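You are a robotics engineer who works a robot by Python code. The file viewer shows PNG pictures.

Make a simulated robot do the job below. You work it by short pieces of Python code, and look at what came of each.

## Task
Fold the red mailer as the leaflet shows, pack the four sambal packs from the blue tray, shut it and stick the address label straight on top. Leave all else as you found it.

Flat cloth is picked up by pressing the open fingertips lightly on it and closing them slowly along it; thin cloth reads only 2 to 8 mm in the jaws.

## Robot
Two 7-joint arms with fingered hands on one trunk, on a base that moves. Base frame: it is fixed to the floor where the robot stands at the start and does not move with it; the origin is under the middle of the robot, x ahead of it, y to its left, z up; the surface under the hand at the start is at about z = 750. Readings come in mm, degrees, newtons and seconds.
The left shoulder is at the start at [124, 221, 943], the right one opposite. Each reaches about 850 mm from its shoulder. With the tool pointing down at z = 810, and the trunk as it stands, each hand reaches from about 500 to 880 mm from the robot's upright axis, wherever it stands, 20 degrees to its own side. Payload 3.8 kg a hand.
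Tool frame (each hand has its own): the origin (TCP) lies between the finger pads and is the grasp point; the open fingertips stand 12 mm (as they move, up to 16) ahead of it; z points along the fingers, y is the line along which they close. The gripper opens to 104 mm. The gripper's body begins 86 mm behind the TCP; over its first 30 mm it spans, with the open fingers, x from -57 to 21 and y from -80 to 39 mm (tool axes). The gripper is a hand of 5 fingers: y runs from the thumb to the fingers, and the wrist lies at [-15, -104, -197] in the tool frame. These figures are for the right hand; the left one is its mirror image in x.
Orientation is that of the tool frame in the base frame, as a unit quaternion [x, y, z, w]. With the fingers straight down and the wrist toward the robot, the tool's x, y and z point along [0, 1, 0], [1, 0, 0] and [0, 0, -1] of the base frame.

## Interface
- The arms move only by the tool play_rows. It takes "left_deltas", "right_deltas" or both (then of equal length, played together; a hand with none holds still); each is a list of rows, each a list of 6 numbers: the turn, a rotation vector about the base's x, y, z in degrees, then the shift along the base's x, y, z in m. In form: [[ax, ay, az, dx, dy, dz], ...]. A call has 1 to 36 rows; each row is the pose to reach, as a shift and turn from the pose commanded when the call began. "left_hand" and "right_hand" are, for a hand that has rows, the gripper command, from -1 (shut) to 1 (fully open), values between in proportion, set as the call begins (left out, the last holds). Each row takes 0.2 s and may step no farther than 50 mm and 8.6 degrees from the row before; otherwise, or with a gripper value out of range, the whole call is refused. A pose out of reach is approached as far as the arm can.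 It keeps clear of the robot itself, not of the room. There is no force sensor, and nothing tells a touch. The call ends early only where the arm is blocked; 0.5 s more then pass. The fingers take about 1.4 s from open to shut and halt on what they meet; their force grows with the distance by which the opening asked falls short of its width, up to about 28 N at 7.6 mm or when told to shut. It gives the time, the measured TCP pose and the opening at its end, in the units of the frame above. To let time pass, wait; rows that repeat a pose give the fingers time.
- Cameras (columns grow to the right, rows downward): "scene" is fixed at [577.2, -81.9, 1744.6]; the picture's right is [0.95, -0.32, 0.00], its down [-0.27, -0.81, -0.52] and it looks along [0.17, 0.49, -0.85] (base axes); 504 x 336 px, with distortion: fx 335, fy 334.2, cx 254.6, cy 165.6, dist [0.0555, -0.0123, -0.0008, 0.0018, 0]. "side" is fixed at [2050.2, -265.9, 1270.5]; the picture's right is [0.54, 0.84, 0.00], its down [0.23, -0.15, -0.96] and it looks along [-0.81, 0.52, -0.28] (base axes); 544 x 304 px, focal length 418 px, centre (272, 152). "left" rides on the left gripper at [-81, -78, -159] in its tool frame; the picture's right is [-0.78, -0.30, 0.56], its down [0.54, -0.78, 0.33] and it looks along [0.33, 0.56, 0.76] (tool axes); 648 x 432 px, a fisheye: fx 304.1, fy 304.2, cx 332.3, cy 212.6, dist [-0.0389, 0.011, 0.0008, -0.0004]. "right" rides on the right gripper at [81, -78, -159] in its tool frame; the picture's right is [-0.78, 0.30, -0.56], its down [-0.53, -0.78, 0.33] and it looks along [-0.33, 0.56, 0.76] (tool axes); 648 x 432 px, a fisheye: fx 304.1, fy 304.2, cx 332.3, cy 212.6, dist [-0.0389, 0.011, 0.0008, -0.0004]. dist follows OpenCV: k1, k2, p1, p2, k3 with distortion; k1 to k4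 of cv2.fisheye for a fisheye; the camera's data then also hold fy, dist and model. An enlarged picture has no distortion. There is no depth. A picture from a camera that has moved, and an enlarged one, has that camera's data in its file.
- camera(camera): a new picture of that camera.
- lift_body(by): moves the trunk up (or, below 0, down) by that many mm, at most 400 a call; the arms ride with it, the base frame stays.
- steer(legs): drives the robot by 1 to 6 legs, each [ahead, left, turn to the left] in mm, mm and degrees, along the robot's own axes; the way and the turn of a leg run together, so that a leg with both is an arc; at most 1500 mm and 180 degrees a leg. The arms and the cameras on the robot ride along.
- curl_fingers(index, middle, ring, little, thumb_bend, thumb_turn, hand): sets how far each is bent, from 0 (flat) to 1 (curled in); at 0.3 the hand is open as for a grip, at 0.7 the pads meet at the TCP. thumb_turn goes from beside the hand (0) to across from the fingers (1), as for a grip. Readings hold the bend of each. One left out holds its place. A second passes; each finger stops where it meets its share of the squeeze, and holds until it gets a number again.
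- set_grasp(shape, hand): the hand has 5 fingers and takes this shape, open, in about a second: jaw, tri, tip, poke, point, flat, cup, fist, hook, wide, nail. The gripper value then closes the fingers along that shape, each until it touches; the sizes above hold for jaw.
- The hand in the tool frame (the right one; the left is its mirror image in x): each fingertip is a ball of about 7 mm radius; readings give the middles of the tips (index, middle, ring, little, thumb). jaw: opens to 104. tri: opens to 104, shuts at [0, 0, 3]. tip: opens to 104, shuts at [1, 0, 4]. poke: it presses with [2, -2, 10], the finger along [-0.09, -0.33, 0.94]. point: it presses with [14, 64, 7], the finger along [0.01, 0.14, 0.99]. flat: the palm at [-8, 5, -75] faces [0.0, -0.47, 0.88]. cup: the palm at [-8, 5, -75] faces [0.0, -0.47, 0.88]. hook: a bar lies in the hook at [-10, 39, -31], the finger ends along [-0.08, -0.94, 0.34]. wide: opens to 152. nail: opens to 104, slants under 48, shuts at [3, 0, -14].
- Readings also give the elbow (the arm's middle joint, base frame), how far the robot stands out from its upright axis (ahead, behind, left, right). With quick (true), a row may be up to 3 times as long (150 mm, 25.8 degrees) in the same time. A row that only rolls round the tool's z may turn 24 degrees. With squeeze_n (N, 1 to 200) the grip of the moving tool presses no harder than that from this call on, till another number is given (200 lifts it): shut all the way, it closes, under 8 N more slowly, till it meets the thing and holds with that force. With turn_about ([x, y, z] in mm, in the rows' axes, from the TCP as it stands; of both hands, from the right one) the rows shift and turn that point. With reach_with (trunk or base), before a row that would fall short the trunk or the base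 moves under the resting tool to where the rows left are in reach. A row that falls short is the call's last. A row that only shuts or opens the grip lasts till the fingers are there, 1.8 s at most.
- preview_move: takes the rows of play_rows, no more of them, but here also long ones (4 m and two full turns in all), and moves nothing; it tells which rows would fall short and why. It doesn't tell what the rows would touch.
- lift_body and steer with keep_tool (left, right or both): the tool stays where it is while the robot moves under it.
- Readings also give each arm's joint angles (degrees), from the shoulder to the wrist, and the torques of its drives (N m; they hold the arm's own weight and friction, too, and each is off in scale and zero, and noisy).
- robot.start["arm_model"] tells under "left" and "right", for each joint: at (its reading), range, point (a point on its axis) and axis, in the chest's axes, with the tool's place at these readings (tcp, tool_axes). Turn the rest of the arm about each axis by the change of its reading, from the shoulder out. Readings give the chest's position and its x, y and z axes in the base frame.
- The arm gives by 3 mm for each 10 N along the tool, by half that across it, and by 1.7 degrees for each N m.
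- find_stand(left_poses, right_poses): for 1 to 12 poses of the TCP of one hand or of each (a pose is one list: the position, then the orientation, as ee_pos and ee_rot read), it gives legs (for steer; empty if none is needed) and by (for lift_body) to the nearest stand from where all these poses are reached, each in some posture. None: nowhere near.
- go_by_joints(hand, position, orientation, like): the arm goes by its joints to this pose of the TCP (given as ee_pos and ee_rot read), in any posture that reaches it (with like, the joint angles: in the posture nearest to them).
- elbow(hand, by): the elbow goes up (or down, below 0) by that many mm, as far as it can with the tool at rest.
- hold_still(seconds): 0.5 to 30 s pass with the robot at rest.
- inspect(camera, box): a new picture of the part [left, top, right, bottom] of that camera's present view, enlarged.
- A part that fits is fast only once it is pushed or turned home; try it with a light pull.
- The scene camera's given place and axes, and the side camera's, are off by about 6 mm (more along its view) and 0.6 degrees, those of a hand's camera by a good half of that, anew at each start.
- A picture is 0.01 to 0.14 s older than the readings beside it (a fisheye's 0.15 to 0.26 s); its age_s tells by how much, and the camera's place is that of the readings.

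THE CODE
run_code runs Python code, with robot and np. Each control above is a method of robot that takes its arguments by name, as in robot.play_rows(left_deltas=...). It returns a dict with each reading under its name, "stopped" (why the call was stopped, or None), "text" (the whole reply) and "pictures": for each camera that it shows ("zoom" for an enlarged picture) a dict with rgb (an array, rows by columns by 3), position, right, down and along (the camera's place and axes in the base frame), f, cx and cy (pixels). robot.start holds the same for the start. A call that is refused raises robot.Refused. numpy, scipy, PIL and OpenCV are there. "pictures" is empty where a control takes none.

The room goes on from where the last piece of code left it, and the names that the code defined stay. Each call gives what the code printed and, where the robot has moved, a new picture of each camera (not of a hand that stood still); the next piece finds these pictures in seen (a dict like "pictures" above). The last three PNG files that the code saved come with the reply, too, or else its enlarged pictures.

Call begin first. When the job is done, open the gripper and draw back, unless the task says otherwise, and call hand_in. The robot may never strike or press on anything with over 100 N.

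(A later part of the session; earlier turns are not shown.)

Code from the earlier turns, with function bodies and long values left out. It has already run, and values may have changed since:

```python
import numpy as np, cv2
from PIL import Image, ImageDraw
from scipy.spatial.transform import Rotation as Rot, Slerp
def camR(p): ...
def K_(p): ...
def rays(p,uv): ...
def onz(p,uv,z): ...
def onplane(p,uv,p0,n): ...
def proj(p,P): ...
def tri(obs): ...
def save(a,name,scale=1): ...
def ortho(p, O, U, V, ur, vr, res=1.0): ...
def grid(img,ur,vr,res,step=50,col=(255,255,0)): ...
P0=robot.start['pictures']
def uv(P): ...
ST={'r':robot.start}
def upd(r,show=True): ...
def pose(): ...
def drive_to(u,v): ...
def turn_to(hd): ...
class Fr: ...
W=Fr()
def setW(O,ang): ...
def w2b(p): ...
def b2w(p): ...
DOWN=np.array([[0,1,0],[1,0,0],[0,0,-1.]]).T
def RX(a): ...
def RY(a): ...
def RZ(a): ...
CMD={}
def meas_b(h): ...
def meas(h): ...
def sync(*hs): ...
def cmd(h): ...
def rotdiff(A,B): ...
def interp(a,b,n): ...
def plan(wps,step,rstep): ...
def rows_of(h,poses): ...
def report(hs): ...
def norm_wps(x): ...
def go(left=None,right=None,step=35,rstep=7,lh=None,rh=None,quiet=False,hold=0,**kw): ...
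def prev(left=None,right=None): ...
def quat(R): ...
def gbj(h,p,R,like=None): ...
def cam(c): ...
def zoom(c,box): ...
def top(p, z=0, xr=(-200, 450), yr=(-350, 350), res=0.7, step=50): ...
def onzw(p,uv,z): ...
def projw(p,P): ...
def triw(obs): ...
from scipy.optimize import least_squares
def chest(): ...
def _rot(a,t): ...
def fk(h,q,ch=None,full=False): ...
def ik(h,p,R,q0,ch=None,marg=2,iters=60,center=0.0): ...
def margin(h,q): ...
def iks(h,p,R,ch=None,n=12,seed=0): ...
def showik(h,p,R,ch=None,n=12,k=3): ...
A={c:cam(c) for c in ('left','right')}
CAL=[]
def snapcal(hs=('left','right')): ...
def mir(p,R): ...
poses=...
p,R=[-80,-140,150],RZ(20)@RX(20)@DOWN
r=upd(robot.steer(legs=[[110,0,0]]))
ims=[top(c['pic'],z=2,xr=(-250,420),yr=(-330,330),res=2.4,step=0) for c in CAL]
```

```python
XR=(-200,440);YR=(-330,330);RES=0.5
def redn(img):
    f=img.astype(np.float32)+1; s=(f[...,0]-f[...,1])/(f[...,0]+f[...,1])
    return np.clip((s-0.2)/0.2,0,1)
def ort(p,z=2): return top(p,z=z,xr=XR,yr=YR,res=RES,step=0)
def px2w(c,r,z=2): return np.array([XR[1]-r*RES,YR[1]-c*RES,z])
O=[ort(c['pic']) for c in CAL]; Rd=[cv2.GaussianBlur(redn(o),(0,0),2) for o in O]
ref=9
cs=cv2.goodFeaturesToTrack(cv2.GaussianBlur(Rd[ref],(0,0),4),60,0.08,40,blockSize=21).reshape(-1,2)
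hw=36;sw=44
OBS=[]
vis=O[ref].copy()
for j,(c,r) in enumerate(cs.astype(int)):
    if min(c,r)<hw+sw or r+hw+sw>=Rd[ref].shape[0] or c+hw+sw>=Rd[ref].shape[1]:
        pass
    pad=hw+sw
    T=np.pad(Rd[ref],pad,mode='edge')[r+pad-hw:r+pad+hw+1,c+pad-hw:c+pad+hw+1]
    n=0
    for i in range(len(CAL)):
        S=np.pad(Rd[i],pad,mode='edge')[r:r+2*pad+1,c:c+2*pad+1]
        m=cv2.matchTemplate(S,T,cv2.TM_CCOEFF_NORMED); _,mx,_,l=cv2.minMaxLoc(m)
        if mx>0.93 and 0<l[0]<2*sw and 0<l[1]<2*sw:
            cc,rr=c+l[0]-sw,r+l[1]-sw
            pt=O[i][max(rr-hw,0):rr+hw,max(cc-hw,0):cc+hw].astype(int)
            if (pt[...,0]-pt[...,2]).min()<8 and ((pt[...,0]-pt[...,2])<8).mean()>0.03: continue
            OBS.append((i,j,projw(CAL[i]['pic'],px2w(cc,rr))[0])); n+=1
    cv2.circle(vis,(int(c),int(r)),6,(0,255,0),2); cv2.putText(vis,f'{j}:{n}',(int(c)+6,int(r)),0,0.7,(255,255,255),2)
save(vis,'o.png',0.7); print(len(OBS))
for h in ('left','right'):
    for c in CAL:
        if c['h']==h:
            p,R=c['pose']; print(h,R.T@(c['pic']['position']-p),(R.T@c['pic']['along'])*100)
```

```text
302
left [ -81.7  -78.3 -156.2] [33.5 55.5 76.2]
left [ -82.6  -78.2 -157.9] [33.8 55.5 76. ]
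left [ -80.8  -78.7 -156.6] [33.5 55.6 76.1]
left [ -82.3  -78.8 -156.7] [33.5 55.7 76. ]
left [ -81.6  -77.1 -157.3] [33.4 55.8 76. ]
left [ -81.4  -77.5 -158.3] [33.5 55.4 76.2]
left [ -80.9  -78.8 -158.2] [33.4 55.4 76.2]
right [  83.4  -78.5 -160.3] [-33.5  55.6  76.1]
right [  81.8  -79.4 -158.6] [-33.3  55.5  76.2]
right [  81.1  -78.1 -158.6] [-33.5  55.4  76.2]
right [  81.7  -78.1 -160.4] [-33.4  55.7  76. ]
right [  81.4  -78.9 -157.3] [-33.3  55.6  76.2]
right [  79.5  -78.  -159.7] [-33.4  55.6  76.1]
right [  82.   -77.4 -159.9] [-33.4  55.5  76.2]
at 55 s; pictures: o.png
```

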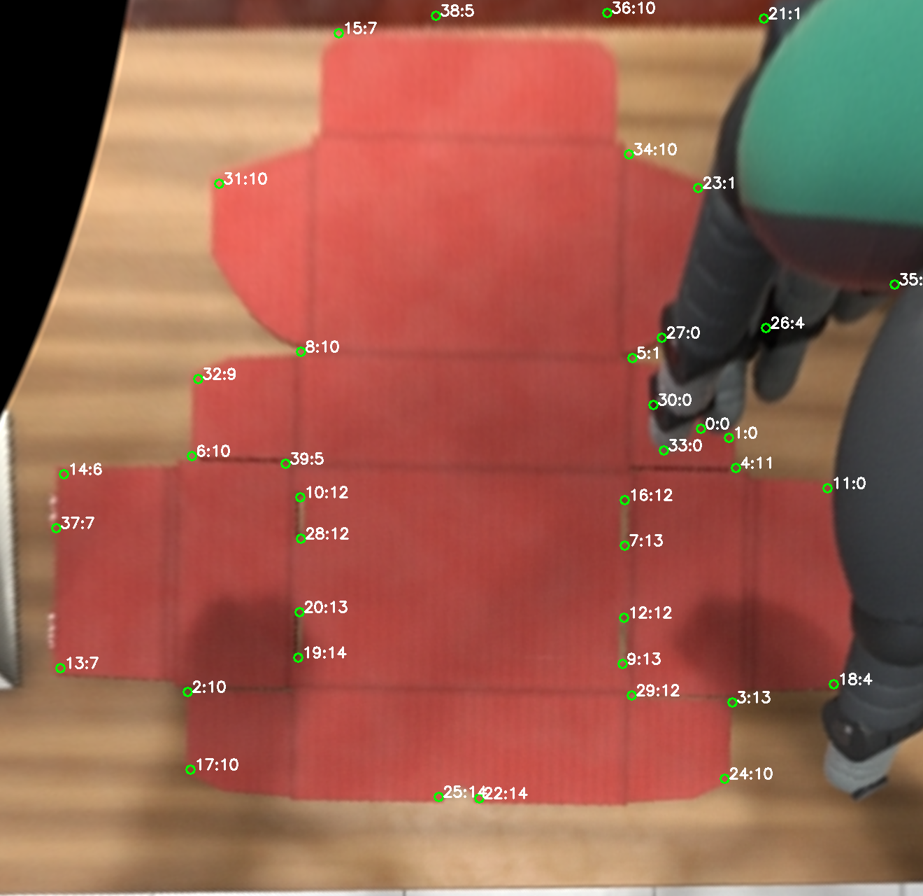

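```python
good=[31,8,32,6,14,13,2,17,25,22,24,3,4,34,10,28,20,19,16,7,12,9,37]
ob=[o for o in OBS if o[1] in good]; idx={j:k for k,j in enumerate(good)}
def corr(p,d):
    q=dict(p); C=camR(p).T  # cols right,down,along
    q['position']=np.array(p['position'])+C@d[:3]
    C2=C@Rot.from_rotvec(np.radians(d[3:])).as_matrix()
    q['right'],q['down'],q['along']=C2.T
    return q
nV=len(CAL); nL=len(good)
L0=np.array([px2w(*cs[j].astype(int))[:2] for j in good])
def unpack(x): return x[:6],x[6:12],x[12],x[13:13+6*nV].reshape(nV,6),x[13+6*nV:].reshape(nL,2)
byv=[[o for o in ob if o[0]==i] for i in range(nV)]
def res(x):
    dl,dr,z0,dv,Lm=unpack(x); out=[]
    for i in range(nV):
        p=corr(CAL[i]['pic'],(dl if CAL[i]['h']=='left' else dr)+dv[i])
        P=np.array([[*Lm[idx[o[1]]],z0] for o in byv[i]])
        out.append(((projw(p,P)-np.array([o[2] for o in byv[i]]))/0.6).ravel())
    s=np.array([3.5]*3+[0.35]*3); sv=np.array([1.1]*3+[0.15]*3)
    return np.concatenate(out+[dl/s,dr/s,(dv/sv).ravel()])
x0=np.r_[np.zeros(12),2,np.zeros(6*nV),L0.ravel()]
sol=least_squares(res,x0,loss='soft_l1',f_scale=2)
dl,dr,z0,dv,Lm=unpack(sol.x)
np.set_printoptions(precision=2)
print('dl',dl,'dr',dr,'z0',z0); print('rms px',np.sqrt(np.mean(res(sol.x)[:2*len(ob)]**2))*0.6)
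print(dv)
cov=np.linalg.inv(sol.jac.T@sol.jac); print('sd',np.sqrt(np.diag(cov))[:13])
np.set_printoptions(precision=1)
```

```text
dl [-1.51 -2.12  0.59 -0.09  0.49  0.19] dr [ 0.44  3.37  5.62 -0.12  0.17  0.04] z0 11.872995512391611
rms px 2.930590337622953
[[ 0.25 -0.17 -0.77  0.04 -0.01 -0.05]
 [ 0.49 -0.2   0.98 -0.03  0.06 -0.03]
 [ 0.07 -0.34  0.42  0.07  0.1  -0.03]
 [ 0.37 -0.43  0.83  0.1   0.02  0.02]
 [ 0.52 -0.33  0.58  0.17  0.01 -0.05]
 [ 0.04  0.15 -0.28  0.11  0.08  0.1 ]
 [-0.46 -0.33 -0.51 -0.16 -0.08  0.08]
 [-0.74  0.01  0.56 -0.1   0.01 -0.02]
 [-0.11  0.83 -0.2  -0.11  0.1   0.07]
 [ 0.85  0.13 -0.61  0.    0.03 -0.  ]
 [-0.55  0.74  0.15 -0.02 -0.04  0.03]
 [-0.81 -0.15 -0.48 -0.05 -0.12 -0.05]
 [ 0.13 -0.55  0.36 -0.01  0.   -0.02]
 [-0.17  0.84 -0.46 -0.05 -0.06 -0.01]]
sd [1.38 1.46 1.87 0.13 0.14 0.15 1.33 1.5  1.88 0.13 0.13 0.15 1.89]
at 55 s; pictures: none, as the robot has not moved
```

```python
for it in range(2):
    rr=res(sol.x); k=0; keep=[]
    for i in range(nV):
        for o in byv[i]:
            if np.hypot(*rr[k:k+2])*0.6<(2.5 if it==0 else 1.5): keep.append(o)
            k+=2
    ob=keep; byv=[[o for o in ob if o[0]==i] for i in range(nV)]
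    sol=least_squares(res,sol.x,loss='soft_l1',f_scale=2)
dl,dr,z0,dv,Lm=unpack(sol.x)
np.set_printoptions(precision=2)
print(len(ob),'dl',dl,'dr',dr,'z0',z0); print('rms px',np.sqrt(np.mean(res(sol.x)[:2*len(ob)]**2))*0.6)
np.set_printoptions(precision=1)
DC={'left':dl.copy(),'right':dr.copy()}
CP=[corr(c['pic'],DC[c['h']]+dv[i]) for i,c in enumerate(CAL)]
Os=np.array([top(p,z=z0,xr=(-160,440),yr=(-310,310),res=0.5,step=0).astype(np.float32) for p in CP])
wt=((Os[...,0]-Os[...,2])>25).astype(np.float32)+1e-3
for i,c in enumerate(CAL):
    m=Os[i][wt[i]>0.5].mean(); Os[i]*=90/m
avg=(Os*wt[...,None]).sum(0)/wt.sum(0)[...,None]
avg=np.clip(avg*1.2,0,255).astype(np.uint8)
im=Image.fromarray(avg); d=ImageDraw.Draw(im,'RGBA')
for y in range(-300,301,50): d.line([((310-y)*2,0),((310-y)*2,1200)],fill=(255,255,0,50)); d.text(((310-y)*2+2,2),str(y))
for x in range(-150,441,50): d.line([(0,(440-x)*2),(1240,(440-x)*2)],fill=(255,255,0,50)); d.text((2,(440-x)*2),str(x))
im.save('o.png')
```

```text
239 dl [-0.26 -2.64 -0.87 -0.21  0.31  0.18] dr [-0.59  2.84  5.59 -0.32  0.35 -0.08] z0 11.094384114478988
rms px 0.277680748153311
at 55 s; pictures: o.png
```

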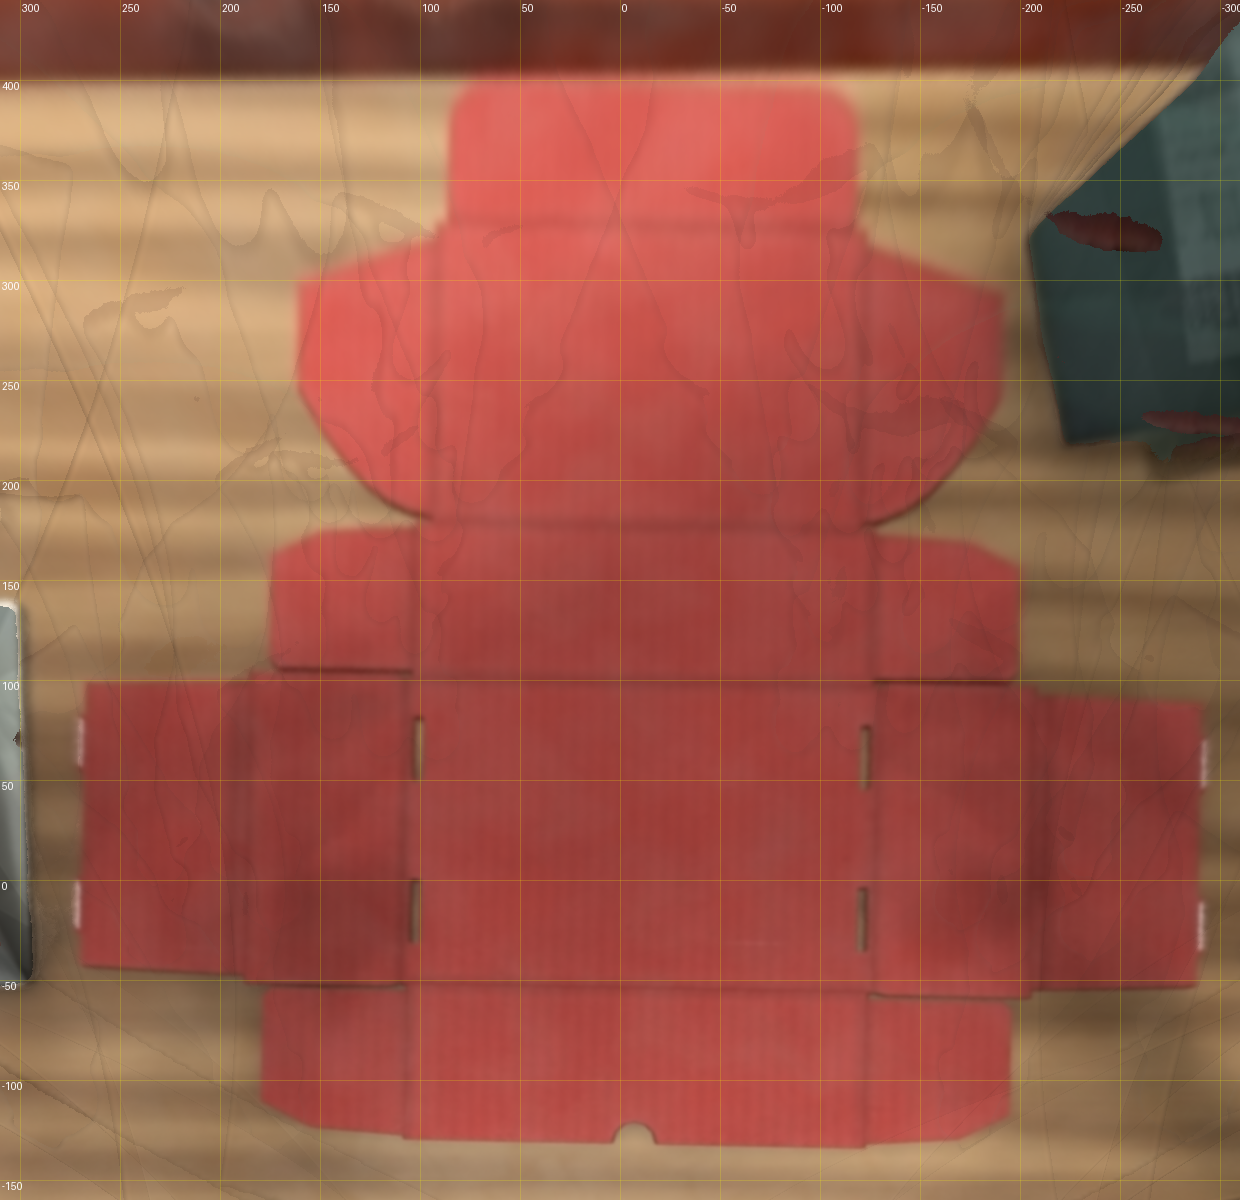

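```python
LMb=w2b(np.c_[Lm,np.full(len(Lm),z0)])   # landmarks in base
oldW=(W.O.copy(),W.ang)
CN={'left':np.array([[-0.78,-0.30,0.56],[0.54,-0.78,0.33],[0.33,0.56,0.76]]).T,'right':np.array([[-0.78,0.30,-0.56],[-0.53,-0.78,0.33],[-0.33,0.56,0.76]]).T}
CF={c:camR(P0[c]).T for c in ('scene','side')}
def fix(c,p):
    if c not in DC: return p
    C=meas_b(c)[1]@CN[c] if c in CN else CF[c]
    d=DC[c]; q=dict(p); q['position']=np.array(p['position'])+C@d[:3]
    dR=Rot.from_rotvec(C@np.radians(d[3:])).as_matrix()
    for k in ('right','down','along'): q[k]=dR@np.array(p[k])
    return q
def cam(c):
    r=robot.camera(camera=c); return fix(c,r['pictures'][c])
def zoom(c,box):
    r=robot.inspect(camera=c,box=[int(x) for x in box]); return fix(c,r['pictures']['zoom'])
p,R=[-150,-170,230],RZ(25)@RY(-25)@DOWN
go(right=(p,R),left=mir(p,R))
zs=zoom('scene',[150,85,340,255]); zd=zoom('side',[175,125,355,215])
REFP=CP[9]
def match_fixed(pic,c):
    Or=cv2.GaussianBlur(redn(top(REFP,z=z0,xr=XR,yr=YR,res=RES,step=0)),(0,0),3)
    Oi=top(pic,z=z0,xr=XR,yr=YR,res=RES,step=0); Ri=cv2.GaussianBlur(redn(Oi),(0,0),2)
    out=[]; hw=44; sw=70; pad=hw+sw
    for k,j in enumerate(good):
        if j in (10,28,20,19,16,7,12,9,37,25,22): continue
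        cc=int(round((YR[1]-Lm[k,1])/RES)); r=int(round((XR[1]-Lm[k,0])/RES))
        T=np.pad(Or,pad,mode='edge')[r+pad-hw:r+pad+hw+1,cc+pad-hw:cc+pad+hw+1]
        S=np.pad(Ri,pad,mode='edge')[r:r+2*pad+1,cc:cc+2*pad+1]
        m=cv2.matchTemplate(S,T,cv2.TM_CCOEFF_NORMED); _,mx,_,l=cv2.minMaxLoc(m)
        print(j,round(mx,2),(np.array(l)-sw)*RES,end='; ')
        if mx>0.88: out.append((w2b(px2w(cc,r,z0)),projw(pic,px2w(cc+l[0]-sw,r+l[1]-sw,z0))[0]))
    print(); return out,Oi
m1,o1=match_fixed(zs,'scene'); m2,o2=match_fixed(zd,'side')
save(np.hstack([o1,o2]),'o.png',0.5)
```

```text
!! SHORT
time_s: 56.8
left_ee_pos: [896.4, 737.4, 963.7]
left_ee_rot: [0.979, -0.097, -0.057, 0.168]
left_gripper_width: 103.8
left_shape: jaw
left_bend: [0.3, 0.3, 0.3, 0.3, 0.3, 0.97]
left_fingertips: [[-5.4, 57.7, 3.0], [10.9, 58.6, 3.9], [28.6, 60.3, -0.2], [43.3, 56.7, -19.1], [-0.2, -59.4, 1.9]]
left_joint angles: [33.7, 86.6, -45.4, 143.8, 31.2, -36.9, 58.8]
left_joint torques: [8.47, 5.94, 5.73, 1.1, -0.49, 0.46, 0.05]
left_elbow: [1161.6, 1146.9, 1162.8]
left hand out of reach, approached as far as the arm can: row 5 (row 5: joint 4 at its end (1 is at the shoulder); short by 9.0 mm and 1.0 degrees)
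right_ee_pos: [573.5, 663.2, 962.9]
right_ee_rot: [0.934, 0.31, 0.089, 0.156]
right_gripper_w
left at [-113.4  168.2  213.7] err [ 36.6  -1.8 -16.3] rot 6.8 w 103.8 q [34, 87, -45, 144, 31, -37, 59] elb [-455.  516.  413.]
right at [-111.5 -163.1  212.9] err [ 38.5   6.9 -17.1] rot 6.1 w 103.9 q [35, 89, -47, 144, 30, -35, 60] elb [-456. -508.  423.]
Traceback (most recent call last):
  File "code21", line 18, in <module>
    go(right=(p,R),left=mir(p,R))
    ~~^^^^^^^^^^^^^^^^^^^^^^^^^^^
RuntimeError: move fell short
at 57 s; pictures: scene, right, left, side
```

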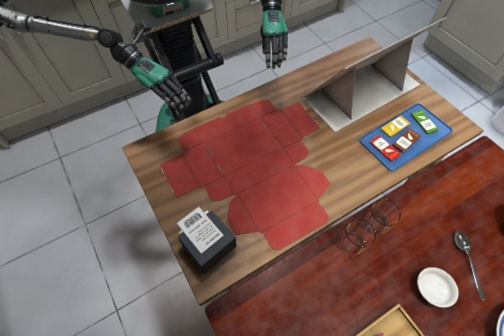

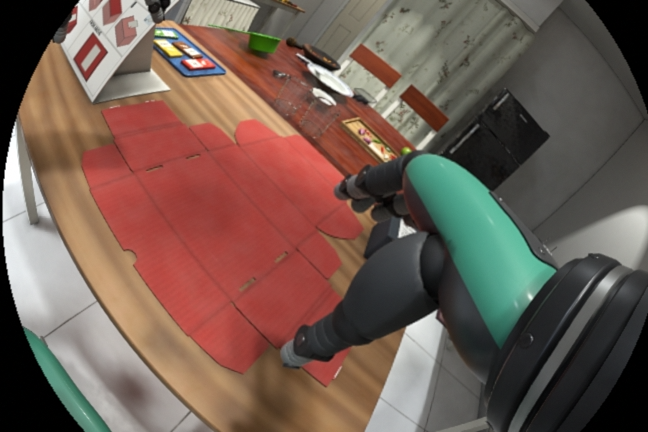

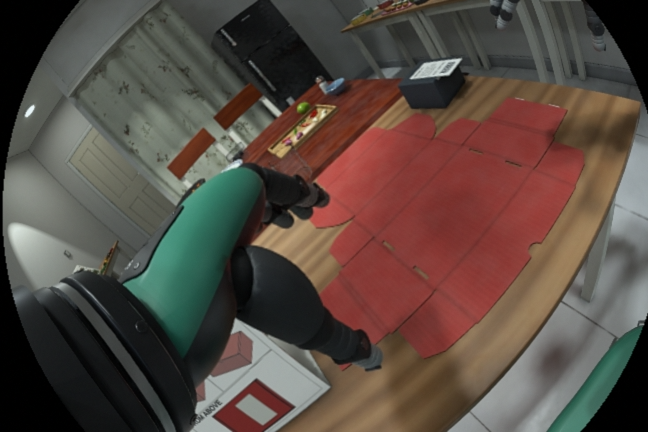

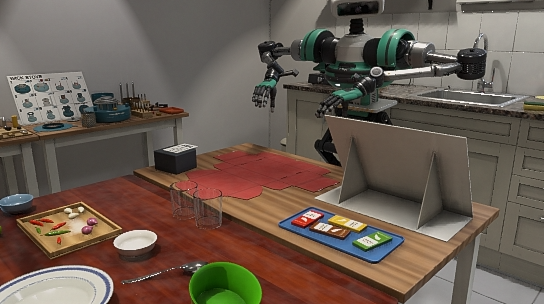

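```python
def track(h,poses,q0=None,ch=None):
    q=np.array(ST['r'][h+'_joint angles'] if q0 is None else q0,float); out=[]; ch=ch or chest()
    for p,R in poses:
        q,ep,er,pts=ik(h,p,R,q,ch,marg=0.5,iters=30,center=0.05)
        out.append((q,ep,er,pts))
    return out
_go=go
def go(left=None,right=None,step=35,rstep=7,check=True,**kw):
    if check:
        wps={h:norm_wps(x) for h,x in (('left',left),('right',right)) if x is not None}
        P=plan(wps,max(step,30),max(rstep,7))
        for h in P:
            for k,(q,ep,er,pts) in enumerate(track(h,P[h])):
                if ep>3 or er>1.5: raise RuntimeError(f'precheck {h} row {k}/{len(P[h])} at {P[h][k][0]} ep {ep:.1f} er {er:.1f} q {q.round()}')
    return _go(left=left,right=right,step=step,rstep=rstep,**kw)
zs=zoom('scene',[150,85,340,255]); zd=zoom('side',[175,125,355,215])
REFP=CP[9]
def match_fixed(pic,c):
    Or=cv2.GaussianBlur(redn(top(REFP,z=z0,xr=XR,yr=YR,res=RES,step=0)),(0,0),3)
    Oi=top(pic,z=z0,xr=XR,yr=YR,res=RES,step=0); Ri=cv2.GaussianBlur(redn(Oi),(0,0),2)
    out=[]; hw=44; sw=70; pad=hw+sw
    for k,j in enumerate(good):
        if j in (10,28,20,19,16,7,12,9,37,25,22): continue
        cc=int(round((YR[1]-Lm[k,1])/RES)); r=int(round((XR[1]-Lm[k,0])/RES))
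        T=np.pad(Or,pad,mode='edge')[r+pad-hw:r+pad+hw+1,cc+pad-hw:cc+pad+hw+1]
        S=np.pad(Ri,pad,mode='edge')[r:r+2*pad+1,cc:cc+2*pad+1]
        m=cv2.matchTemplate(S,T,cv2.TM_CCOEFF_NORMED); _,mx,_,l=cv2.minMaxLoc(m)
        print(j,round(mx,2),(np.array(l)-sw)*RES,end='; ')
        if mx>0.88: out.append((w2b(px2w(cc,r,z0)),projw(pic,px2w(cc+l[0]-sw,r+l[1]-sw,z0))[0]))
    print(); return out,Oi
m1,o1=match_fixed(zs,'scene'); m2,o2=match_fixed(zd,'side')
save(np.hstack([o1,o2]),'o.png',0.5)
```

```text
31 0.99 [-9.5  6. ]; 8 0.98 [-9.  9.]; 32 1.0 [-29.5 -23. ]; 6 0.99 [-11.5  11. ]; 14 1.0 [-26.  -20.5]; 13 1.0 [-15.5  16. ]; 2 0.99 [-13.   16.5]; 17 1.0 [-13.5  19. ]; 24 1.0 [28.  34.5]; 3 0.98 [-2.5 19.5]; 4 0.99 [-1. 14.]; 34 0.99 [-0.5  7. ]; 
31 0.96 [-1.5 -2. ]; 8 0.95 [-5.5 -2. ]; 32 0.96 [-3.5 -2.5]; 6 0.97 [-3.5 -3. ]; 14 0.98 [ 25.  -34.5]; 13 0.97 [-2.5  2. ]; 2 0.97 [-5.5  1.5]; 17 1.0 [-35.  -16.5]; 24 0.99 [2.5 5. ]; 3 0.98 [2.  5.5]; 4 1.0 [ 35. -22.]; 34 0.98 [7. 2.];
at 57 s; pictures: o.png
```

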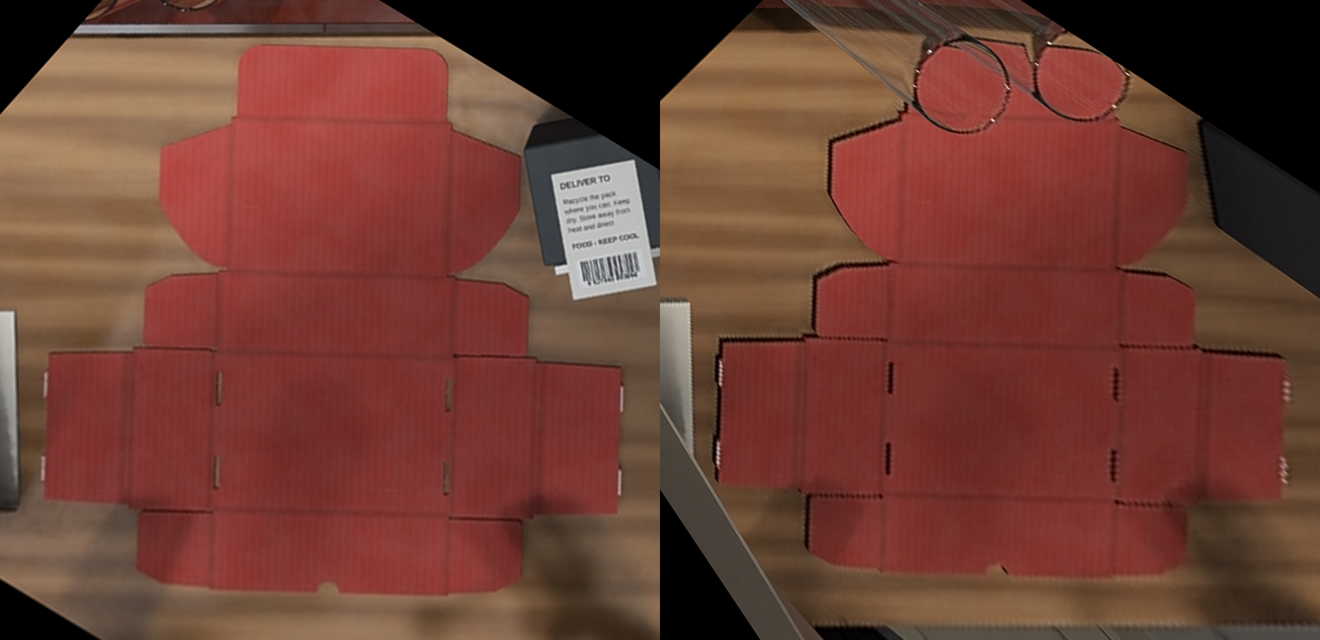

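```python
def fitfixed(c,pic,m,bad):
    js=[j for j in good if j not in (10,28,20,19,16,7,12,9,37,25,22)]
    m=[o for o,j in zip(m,js) if j not in bad]
    P=np.array([o[0] for o in m]); uvs=np.array([o[1] for o in m])
    def r_(d):
        DC[c]=d; return np.r_[((proj(fix(c,pic),P)-uvs)/1.0).ravel(),d/np.array([5,5,10,.6,.6,.6])]
    s=least_squares(r_,np.zeros(6),loss='soft_l1'); DC[c]=s.x; print(c,np.round(s.x,2),np.round(r_(s.x)[:-6].std(),2))
fitfixed('scene',zs,m1,(32,14,24)); fitfixed('side',zd,m2,(14,17,4))
zs=fix('scene',zs)
setW(w2b([22.5,-9.5,8.5]),oldW[1]-1.0); print(W.O,W.ang)
def blank_outline():
    h=[(-153,0),(-153,115),(-151,160),(-140,187),(-79,187),(-79,118),(-79,196),(-74,196),(-71,279),(71,279),(74,196),(79,196),(79,118),(81,187),(140,187),(153,160),(155.5,108),(175,150),(222,177),(275,177),(300,108),(304.5,102),(377,102),(377,0)]
    return np.array(h+[(x,-y) for x,y in h[::-1]],float)
def drawpl(im,p,pts,col=(0,255,0),closed=False,n=6,sc=1):
    pts=np.array(pts,float)
    if closed: pts=np.vstack([pts,pts[:1]])
    P=np.vstack([np.linspace(a,b,n) for a,b in zip(pts[:-1],pts[1:])])
    q=(projw(p,P)+0.5)*sc-0.5; cv2.polylines(im,[np.round(q*16).astype(np.int32)],False,col,1,cv2.LINE_AA,4)
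im=zs['rgb'].copy(); B=blank_outline(); drawpl(im,zs,np.c_[B,np.full(len(B),2.5)]); save(im,'o.png',2)
upd(robot.set_grasp(shape='nail',hand='right')); print(ST['r']['right_fingertips'],ST['r']['right_bend'],ST['r']['right_gripper_width'])
p,R=[-20,-60,130],RZ(0)@RY(-10)@DOWN
go(right=(p,R),left=([-30,170,130],RZ(-70)@RY(-25)@DOWN),rh=-0.3,hold=4)
print(ST['r']['right_fingertips'],ST['r']['right_bend'],ST['r']['right_gripper_width'])
```

```text
scene [ 0.8  1.7 23.  -0.5  0.  -0.4] 0.22
side [ 1.7 -1.6 15.7 -0.1 -0.1 -0.3] 0.8
[752.6 566.  758.5] -78.4
[[-0.1, 57.9, 3.8], [-9.2, -3.7, -43.3], [-24.6, -6.5, -52.0], [-35.7, -8.7, -54.5], [-0.1, -58.7, 2.2]] [0.31, 0.9, 0.93, 0.92, 0.33, 0.97] 99.1
left at [-30.6 167.  132.1] err [-0.6 -3.   2.1] rot 0.5 w 103.8 q [46, 55, -50, 90, 119, -48, -69] elb [-388.  455.  300.]
right at [-26.5 -63.9 128.5] err [-6.5 -3.9 -1.5] rot 0.3 w 36.9 q [47, 35, -59, 113, 12, -81, 63] elb [-326. -356.  249.]
[[1.6, 24.3, -13.2], [-9.6, -3.2, -46.2], [-25.3, -7.3, -55.6], [-37.5, -7.5, -62.1], [0.6, -26.4, -14.4]] [0.67, 0.93, 0.95, 0.96, 0.45, 1.0] 36.9
at 61 s; pictures: scene, right, left, side, o.png
```

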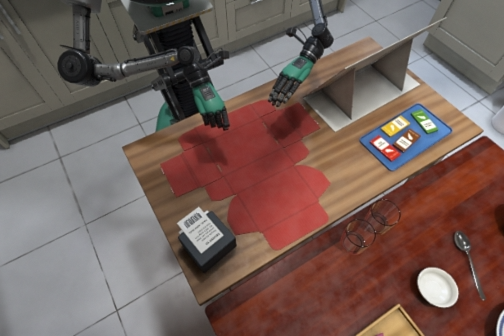

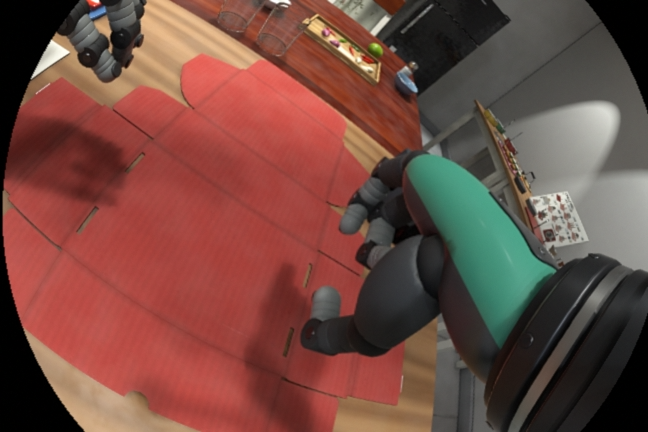

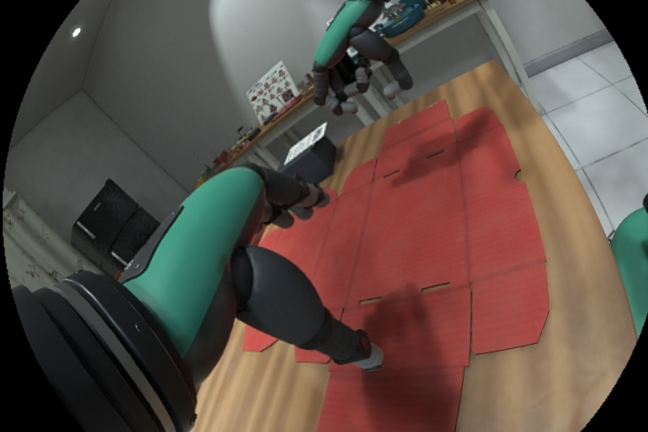

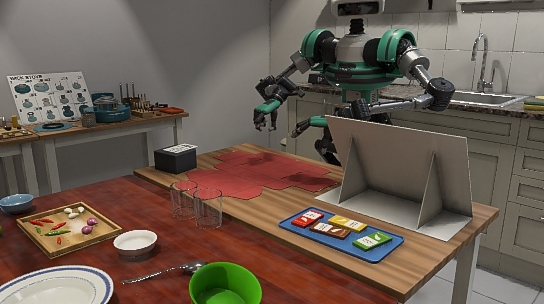

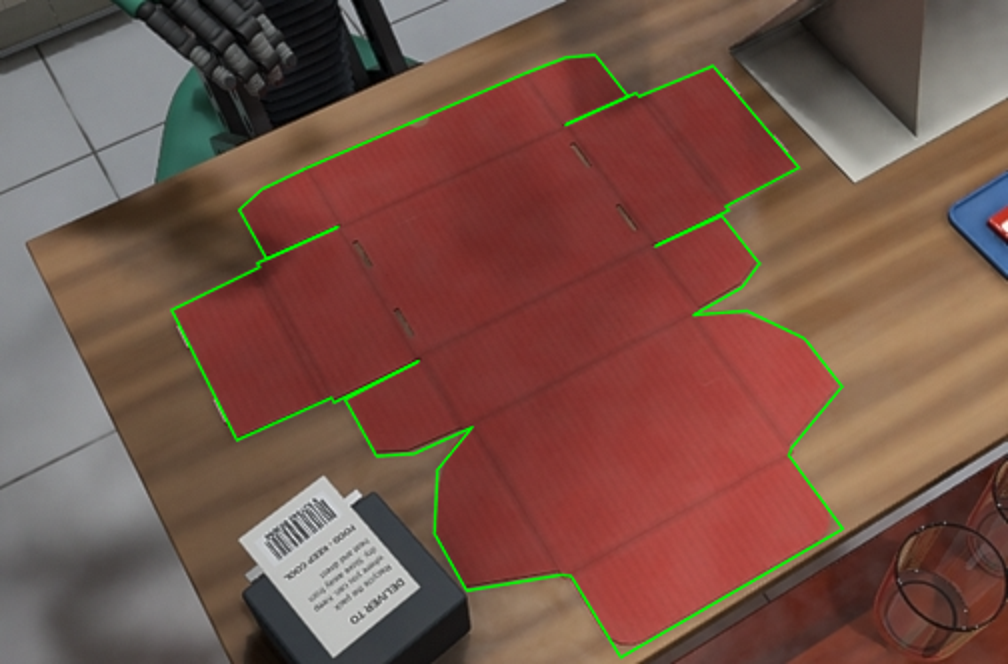

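```python
def trim(*hs,k=0.6):
    for h in hs or ('left','right'):
        p,R=CMD[h]; pm,Rm=meas_b(h)
        CMD[h]=(p+k*(pm-p),Rot.from_rotvec(k*Rot.from_matrix(Rm@R.T).as_rotvec()).as_matrix()@R)
trim(k=0.8)
a=zoom('left',[300,20,430,130]); b=zoom('right',[280,150,440,370]); c=zoom('side',[225,145,345,205])
```

```text
at 61 s; pictures: 073_zoom.png, 074_zoom.png, 075_zoom.png
```

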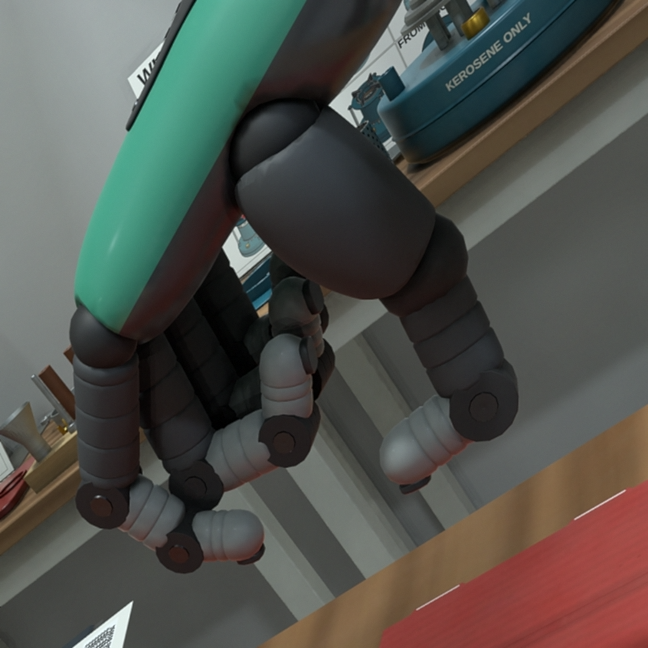

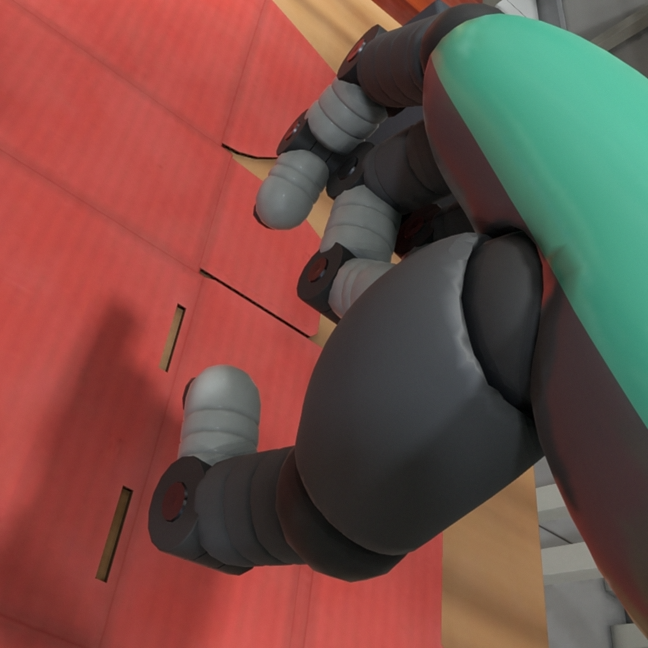

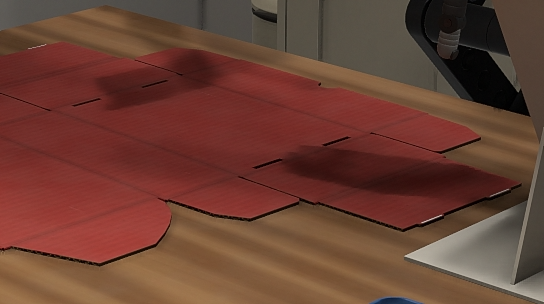

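```python
for j in good+[18]:
    o=[(CP[i],uv_) for i,jj,uv_ in (ob if j in good else OBS) if jj==j]
    if len(o)>2:
        X,e=triw(o); print(j,X,len(o),max(e))
```

```text
31 [268.8 170.7   2.9] 7 0.4
8 [155.2 113.7   2.3] 10 2.1
32 [133.8 182.2   3.6] 9 0.4
6 [ 81.2 186.3   3.2] 8 0.5
14 [ 66.9 273.    3.3] 6 0.3
13 [-65.9 274.4   2.5] 7 0.6
2 [-80.6 187.4   2.4] 6 0.4
17 [-134.   184.8    2.2] 6 0.3
25 [-150.6   13.6    2.4] 14 0.5
22 [-151.1  -13.7    2.7] 14 0.5
24 [-135.  -183.8    2.8] 10 0.4
3 [ -82.1 -188.2    2.5] 13 0.7
4 [  80.5 -188.7    2.7] 11 0.8
34 [ 295.8 -111.8    3.1] 10 0.6
10 [ 54.9 111.9   2.3] 12 0.7
28 [ 26.3 110.7   2.5] 12 1.7
20 [-24.8 111.3   2.3] 13 0.9
19 [-56.  111.5   2.7] 14 1.0
16 [  56.4 -112.     2.3] 12 0.8
7 [  25.4 -112.2    2.7] 13 0.9
12 [ -24.9 -112.6    2.4] 12 0.9
9 [ -56.9 -111.8    3. ] 13 0.7
37 [ 27.8 277.3   3.4] 7 1.6
18 [ -68.  -274.2    1.1] 4 0.6
at 61 s; pictures: none, as the robot has not moved
```

```python
def tips(h):
    p,R=meas(h); return np.array(ST['r'][h+'_fingertips'])@R.T+p
def tq(h): return np.array(ST['r'][h+'_joint torques'])
def force(h,t0):
    q=ST['r'][h+'_joint angles']; pp,RR,pts,axs=fk(h,q,None,True)
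    J=np.cross(axs,(pp-pts)/1000)
    return -np.linalg.lstsq(J,tq(h)-t0,rcond=None)[0]
go(right=([-130,-90,90],DOWN),quiet=True); trim('right')
RLh=RZ(-80)@DOWN
go(left=([10,75,60],RLh),lh=0.25,hold=3); trim('left')
go(left=([10,75,26],RLh),step=15,hold=1); trim('left',k=0.4)
print(tips('left')); t0=tq('left')
for z in (20,17,15,13,11,9):
    go(left=([10,75,z],RLh),quiet=True); print(z,meas('left')[0],tips('left')[[0,1,4],2],force('left',t0),ST['r']['left_gripper_width'])
    if meas('left')[0][2]-z>5: break
```

```text
left at [10.8 75.  59.2] err [ 0.8  0.  -0.8] rot 0.3 w 66.4 q [65, 27, -69, 65, 93, -61, -56] elb [-276.  339.  301.]
left at [11.4 73.2 24.7] err [ 1.4 -1.8 -1.3] rot 0.3 w 66.4 q [64, 24, -70, 60, 94, -58, -60] elb [-278.  327.  291.]
[[ 11.4  33.7  21.1]
 [ 29.   35.   20.5]
 [ 44.9  38.1  24.7]
 [ 60.2  39.   36.5]
 [  4.4 112.6  21.7]]
20 [10.4 75.3 18.4] [14.8 14.2 15.4] [ 0.1 -0.1  0.1] 66.4
17 [ 9.2 73.5 15.9] [12.3 11.8 12.8] [0.5 0.1 2.7] 66.4
15 [ 9.3 73.4 15.7] [12.1 11.8 12.6] [-1.9  1.9  7.3] 66.4
13 [ 9.6 73.5 15.7] [11.7 12.5 13.3] [0.9 0.1 8.2] 63.7
11 [ 9.6 73.2 16. ] [11.5 12.  13.2] [ 0.2  0.5 11.2] 65.7
9 [ 9.7 73.  15.9] [11.5 12.  12.9] [-0.3  1.4 15.7] 65.4
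at 68 s; pictures: scene, right, left, side
```

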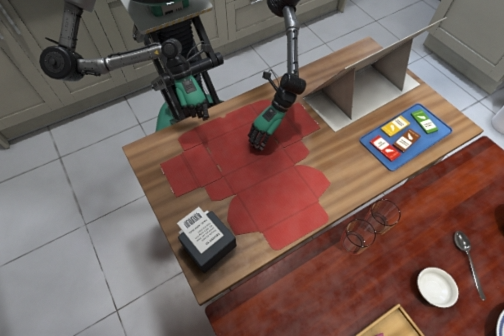

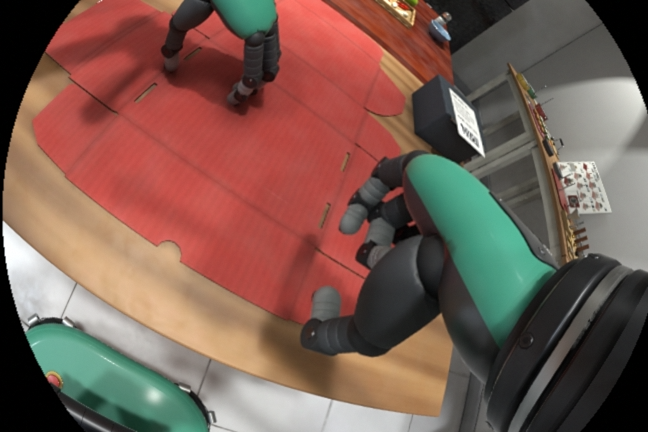

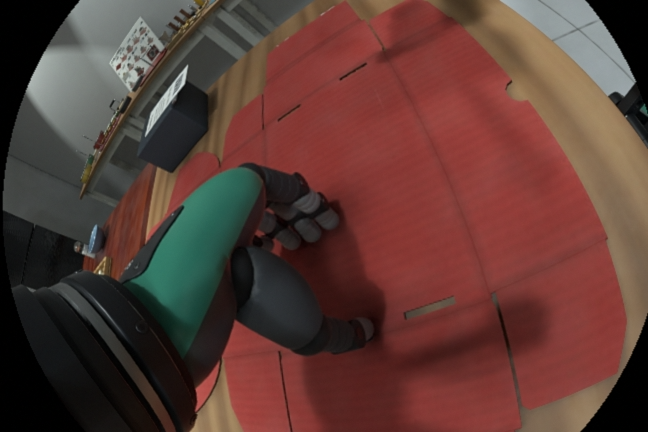

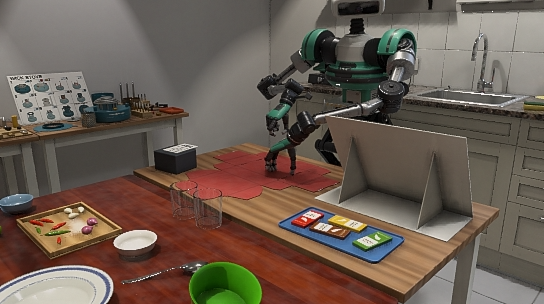

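```python
RS=RY(-4)@DOWN
go(right=([-143,-65,30],RS),hold=1); trim('right',k=0.5)
go(right=([-143,-65,8],RS),step=12,hold=1); trim('right',k=0.4)
print(tips('right')); t0r=tq('right')
for z in (3,1,-1,-3,-5,-7,-9):
    go(right=([-143,-65,z],RS),quiet=True); f=force('right',t0r); print(z,meas('right')[0],tips('right')[[0,4],2],f,ST['r']['right_gripper_width'])
    if f[2]>4: break
z1=zoom('right',[270,250,370,370]); z2=zoom('left',[440,0,640,180])
```

```text
right at [-146.3  -67.3   30.1] err [-3.3 -2.3  0.1] rot 0.3 w 36.9 q [32, 41, -67, 123, 1, -80, 74] elb [-385. -382.  224.]
right at [-144.   -64.9    8.7] err [-1.   0.1  0.7] rot 0.3 w 36.9 q [31, 40, -68, 119, -1, -77, 74] elb [-393. -382.  218.]
[[-120.7  -63.4   23.6]
 [-150.6  -74.4   54.6]
 [-155.4  -90.1   63.7]
 [-156.1 -102.3   70.1]
 [-171.8  -63.5   21.3]]
3 [-142.   -64.3    3.9] [18.7 16.7] [ 2.3  1.4 -1.1] 36.9
1 [-142.6  -64.6    0.5] [15.3 13.3] [ 2.2  0.4 -1. ] 36.9
-1 [-141.7  -64.2    0.5] [15.3 13.3] [ 3.1  1.9 -1.5] 36.9
-3 [-141.5  -64.1   -2.4] [12.4 10.4] [ 2.9  1.4 -1.7] 36.9
-5 [-140.2  -64.2   -3.8] [11.  9.] [ 4.4  2.6 -1.9] 37.0
-7 [-140.9  -64.2   -3.8] [11.1  8.9] [3.6 0.5 2. ] 36.9
-9 [-140.9  -64.3   -3.6] [11.2  9.9] [1.6 1.  5.6] 36.1
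at 76 s; pictures: scene, right, side, 095_zoom.png, 096_zoom.png
```

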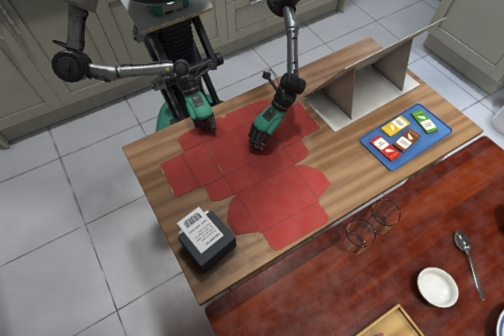

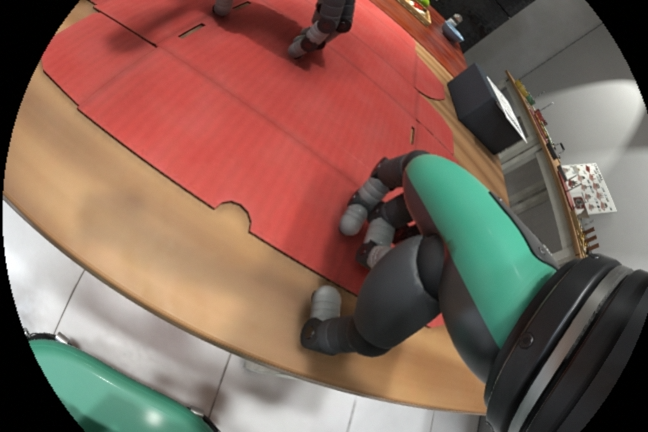

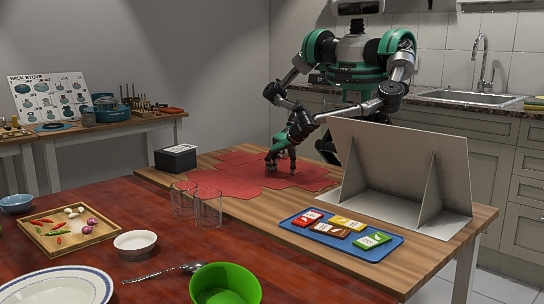

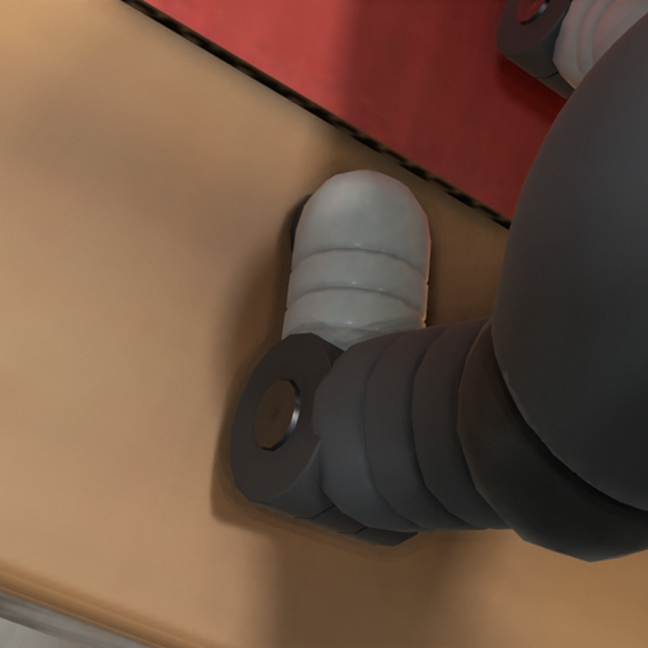

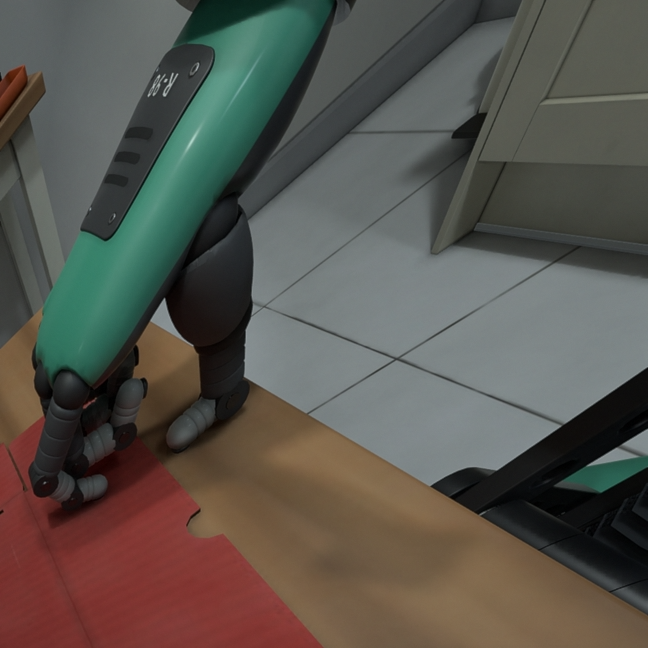

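```python
for x in (-139,-135,-132,-129):
    go(right=([x,-65,-7.5],RS),quiet=True,step=3); f=force('right',t0r); print(x,meas('right')[0],tips('right')[[0,4]].ravel(),f,ST['r']['right_gripper_width'])
z1=zoom('right',[270,250,370,370]); z2=zoom('left',[460,90,540,160])
```

```text
-139 [-137.2  -65.1   -3.9] [-114.6  -63.1   11.7 -164.4  -63.7    9.4] [-0.6  1.   5. ] 35.0
-135 [-134.3  -63.9   -3.6] [-110.1  -62.1   11.6 -160.7  -62.2   10.5] [-1.  -0.2  4.9] 37.4
-132 [-132.4  -64.7   -2.5] [-108.3  -63.3   13.  -160.2  -64.4   10.9] [-2.7 -1.   8.7] 36.1
-129 [-130.8  -64.6   -3.3] [-105.9  -63.9   13.1 -159.6  -63.8    8.7] [-8.1 -1.1  8.6] 37.0
at 79 s; pictures: scene, right, left, side, 102_zoom.png, 103_zoom.png
```

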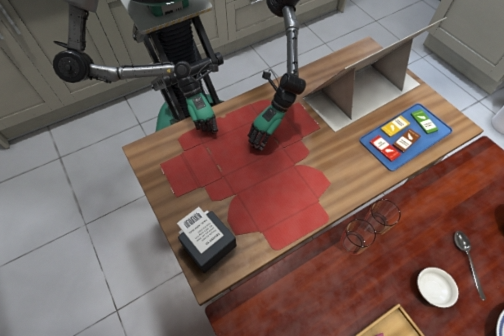

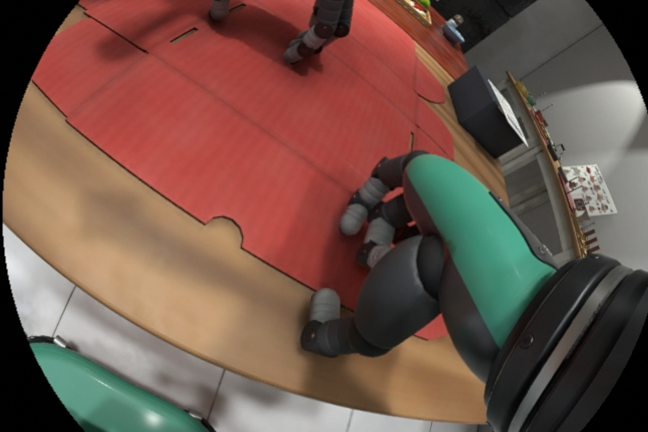

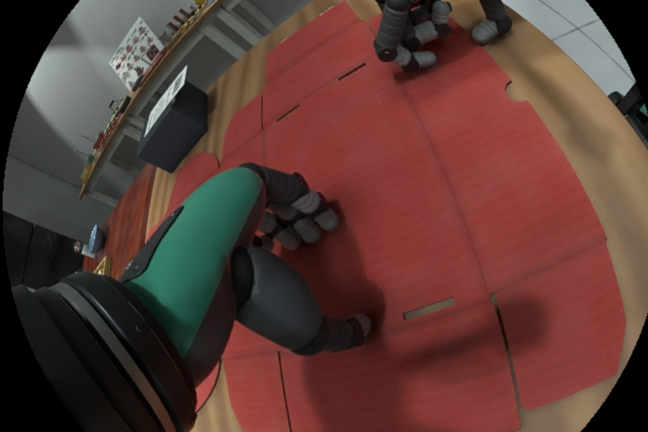

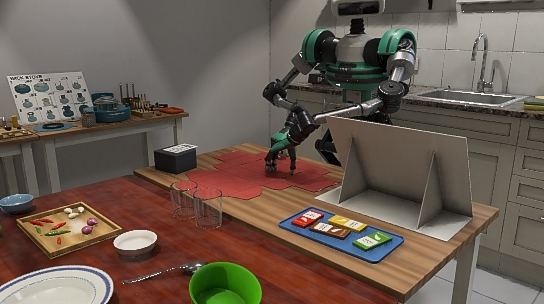

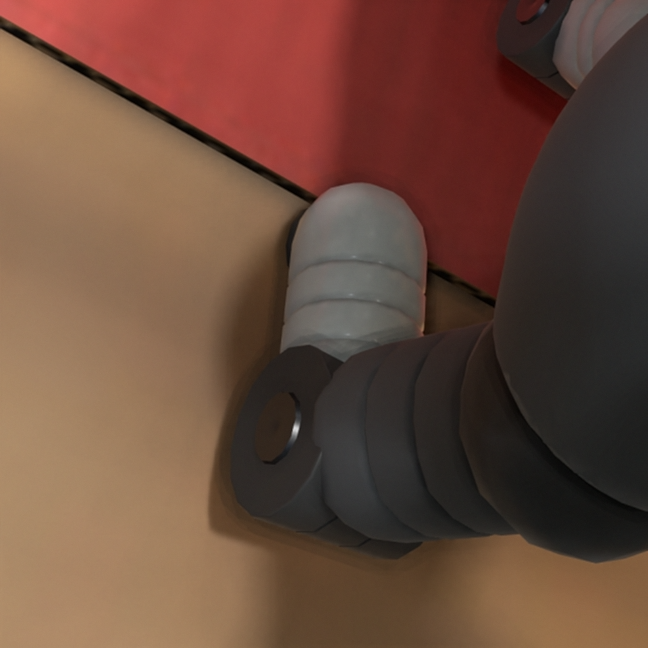

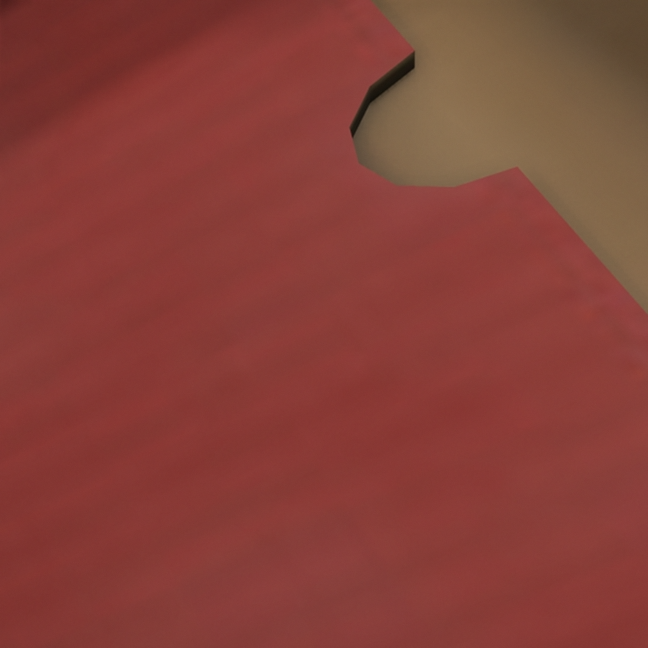

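```python
wp=[([-129+76.5*(1-np.cos(np.radians(a))),-65,-4+76.5*np.sin(np.radians(a))],RS) for a in (0,3,6,9,12,15)]
go(right=wp,step=4); print(force('right',t0r),tips('right')[[0,4]].ravel())
z2=zoom('left',[420,0,620,160]); z3=zoom('side',[225,135,345,205])
```

```text
right at [-123.9  -65.2   16.2] err [ 2.5 -0.2  0.4] rot 0.4 w 36.1 q [34, 40, -67, 118, 3, -77, 72] elb [-380. -379.  220.]
[ 2.5  2.3 -3.4] [ -99.9  -62.9   31.4 -150.9  -64.4   29.7]
at 82 s; pictures: scene, right, side, 106_zoom.png, 107_zoom.png
```

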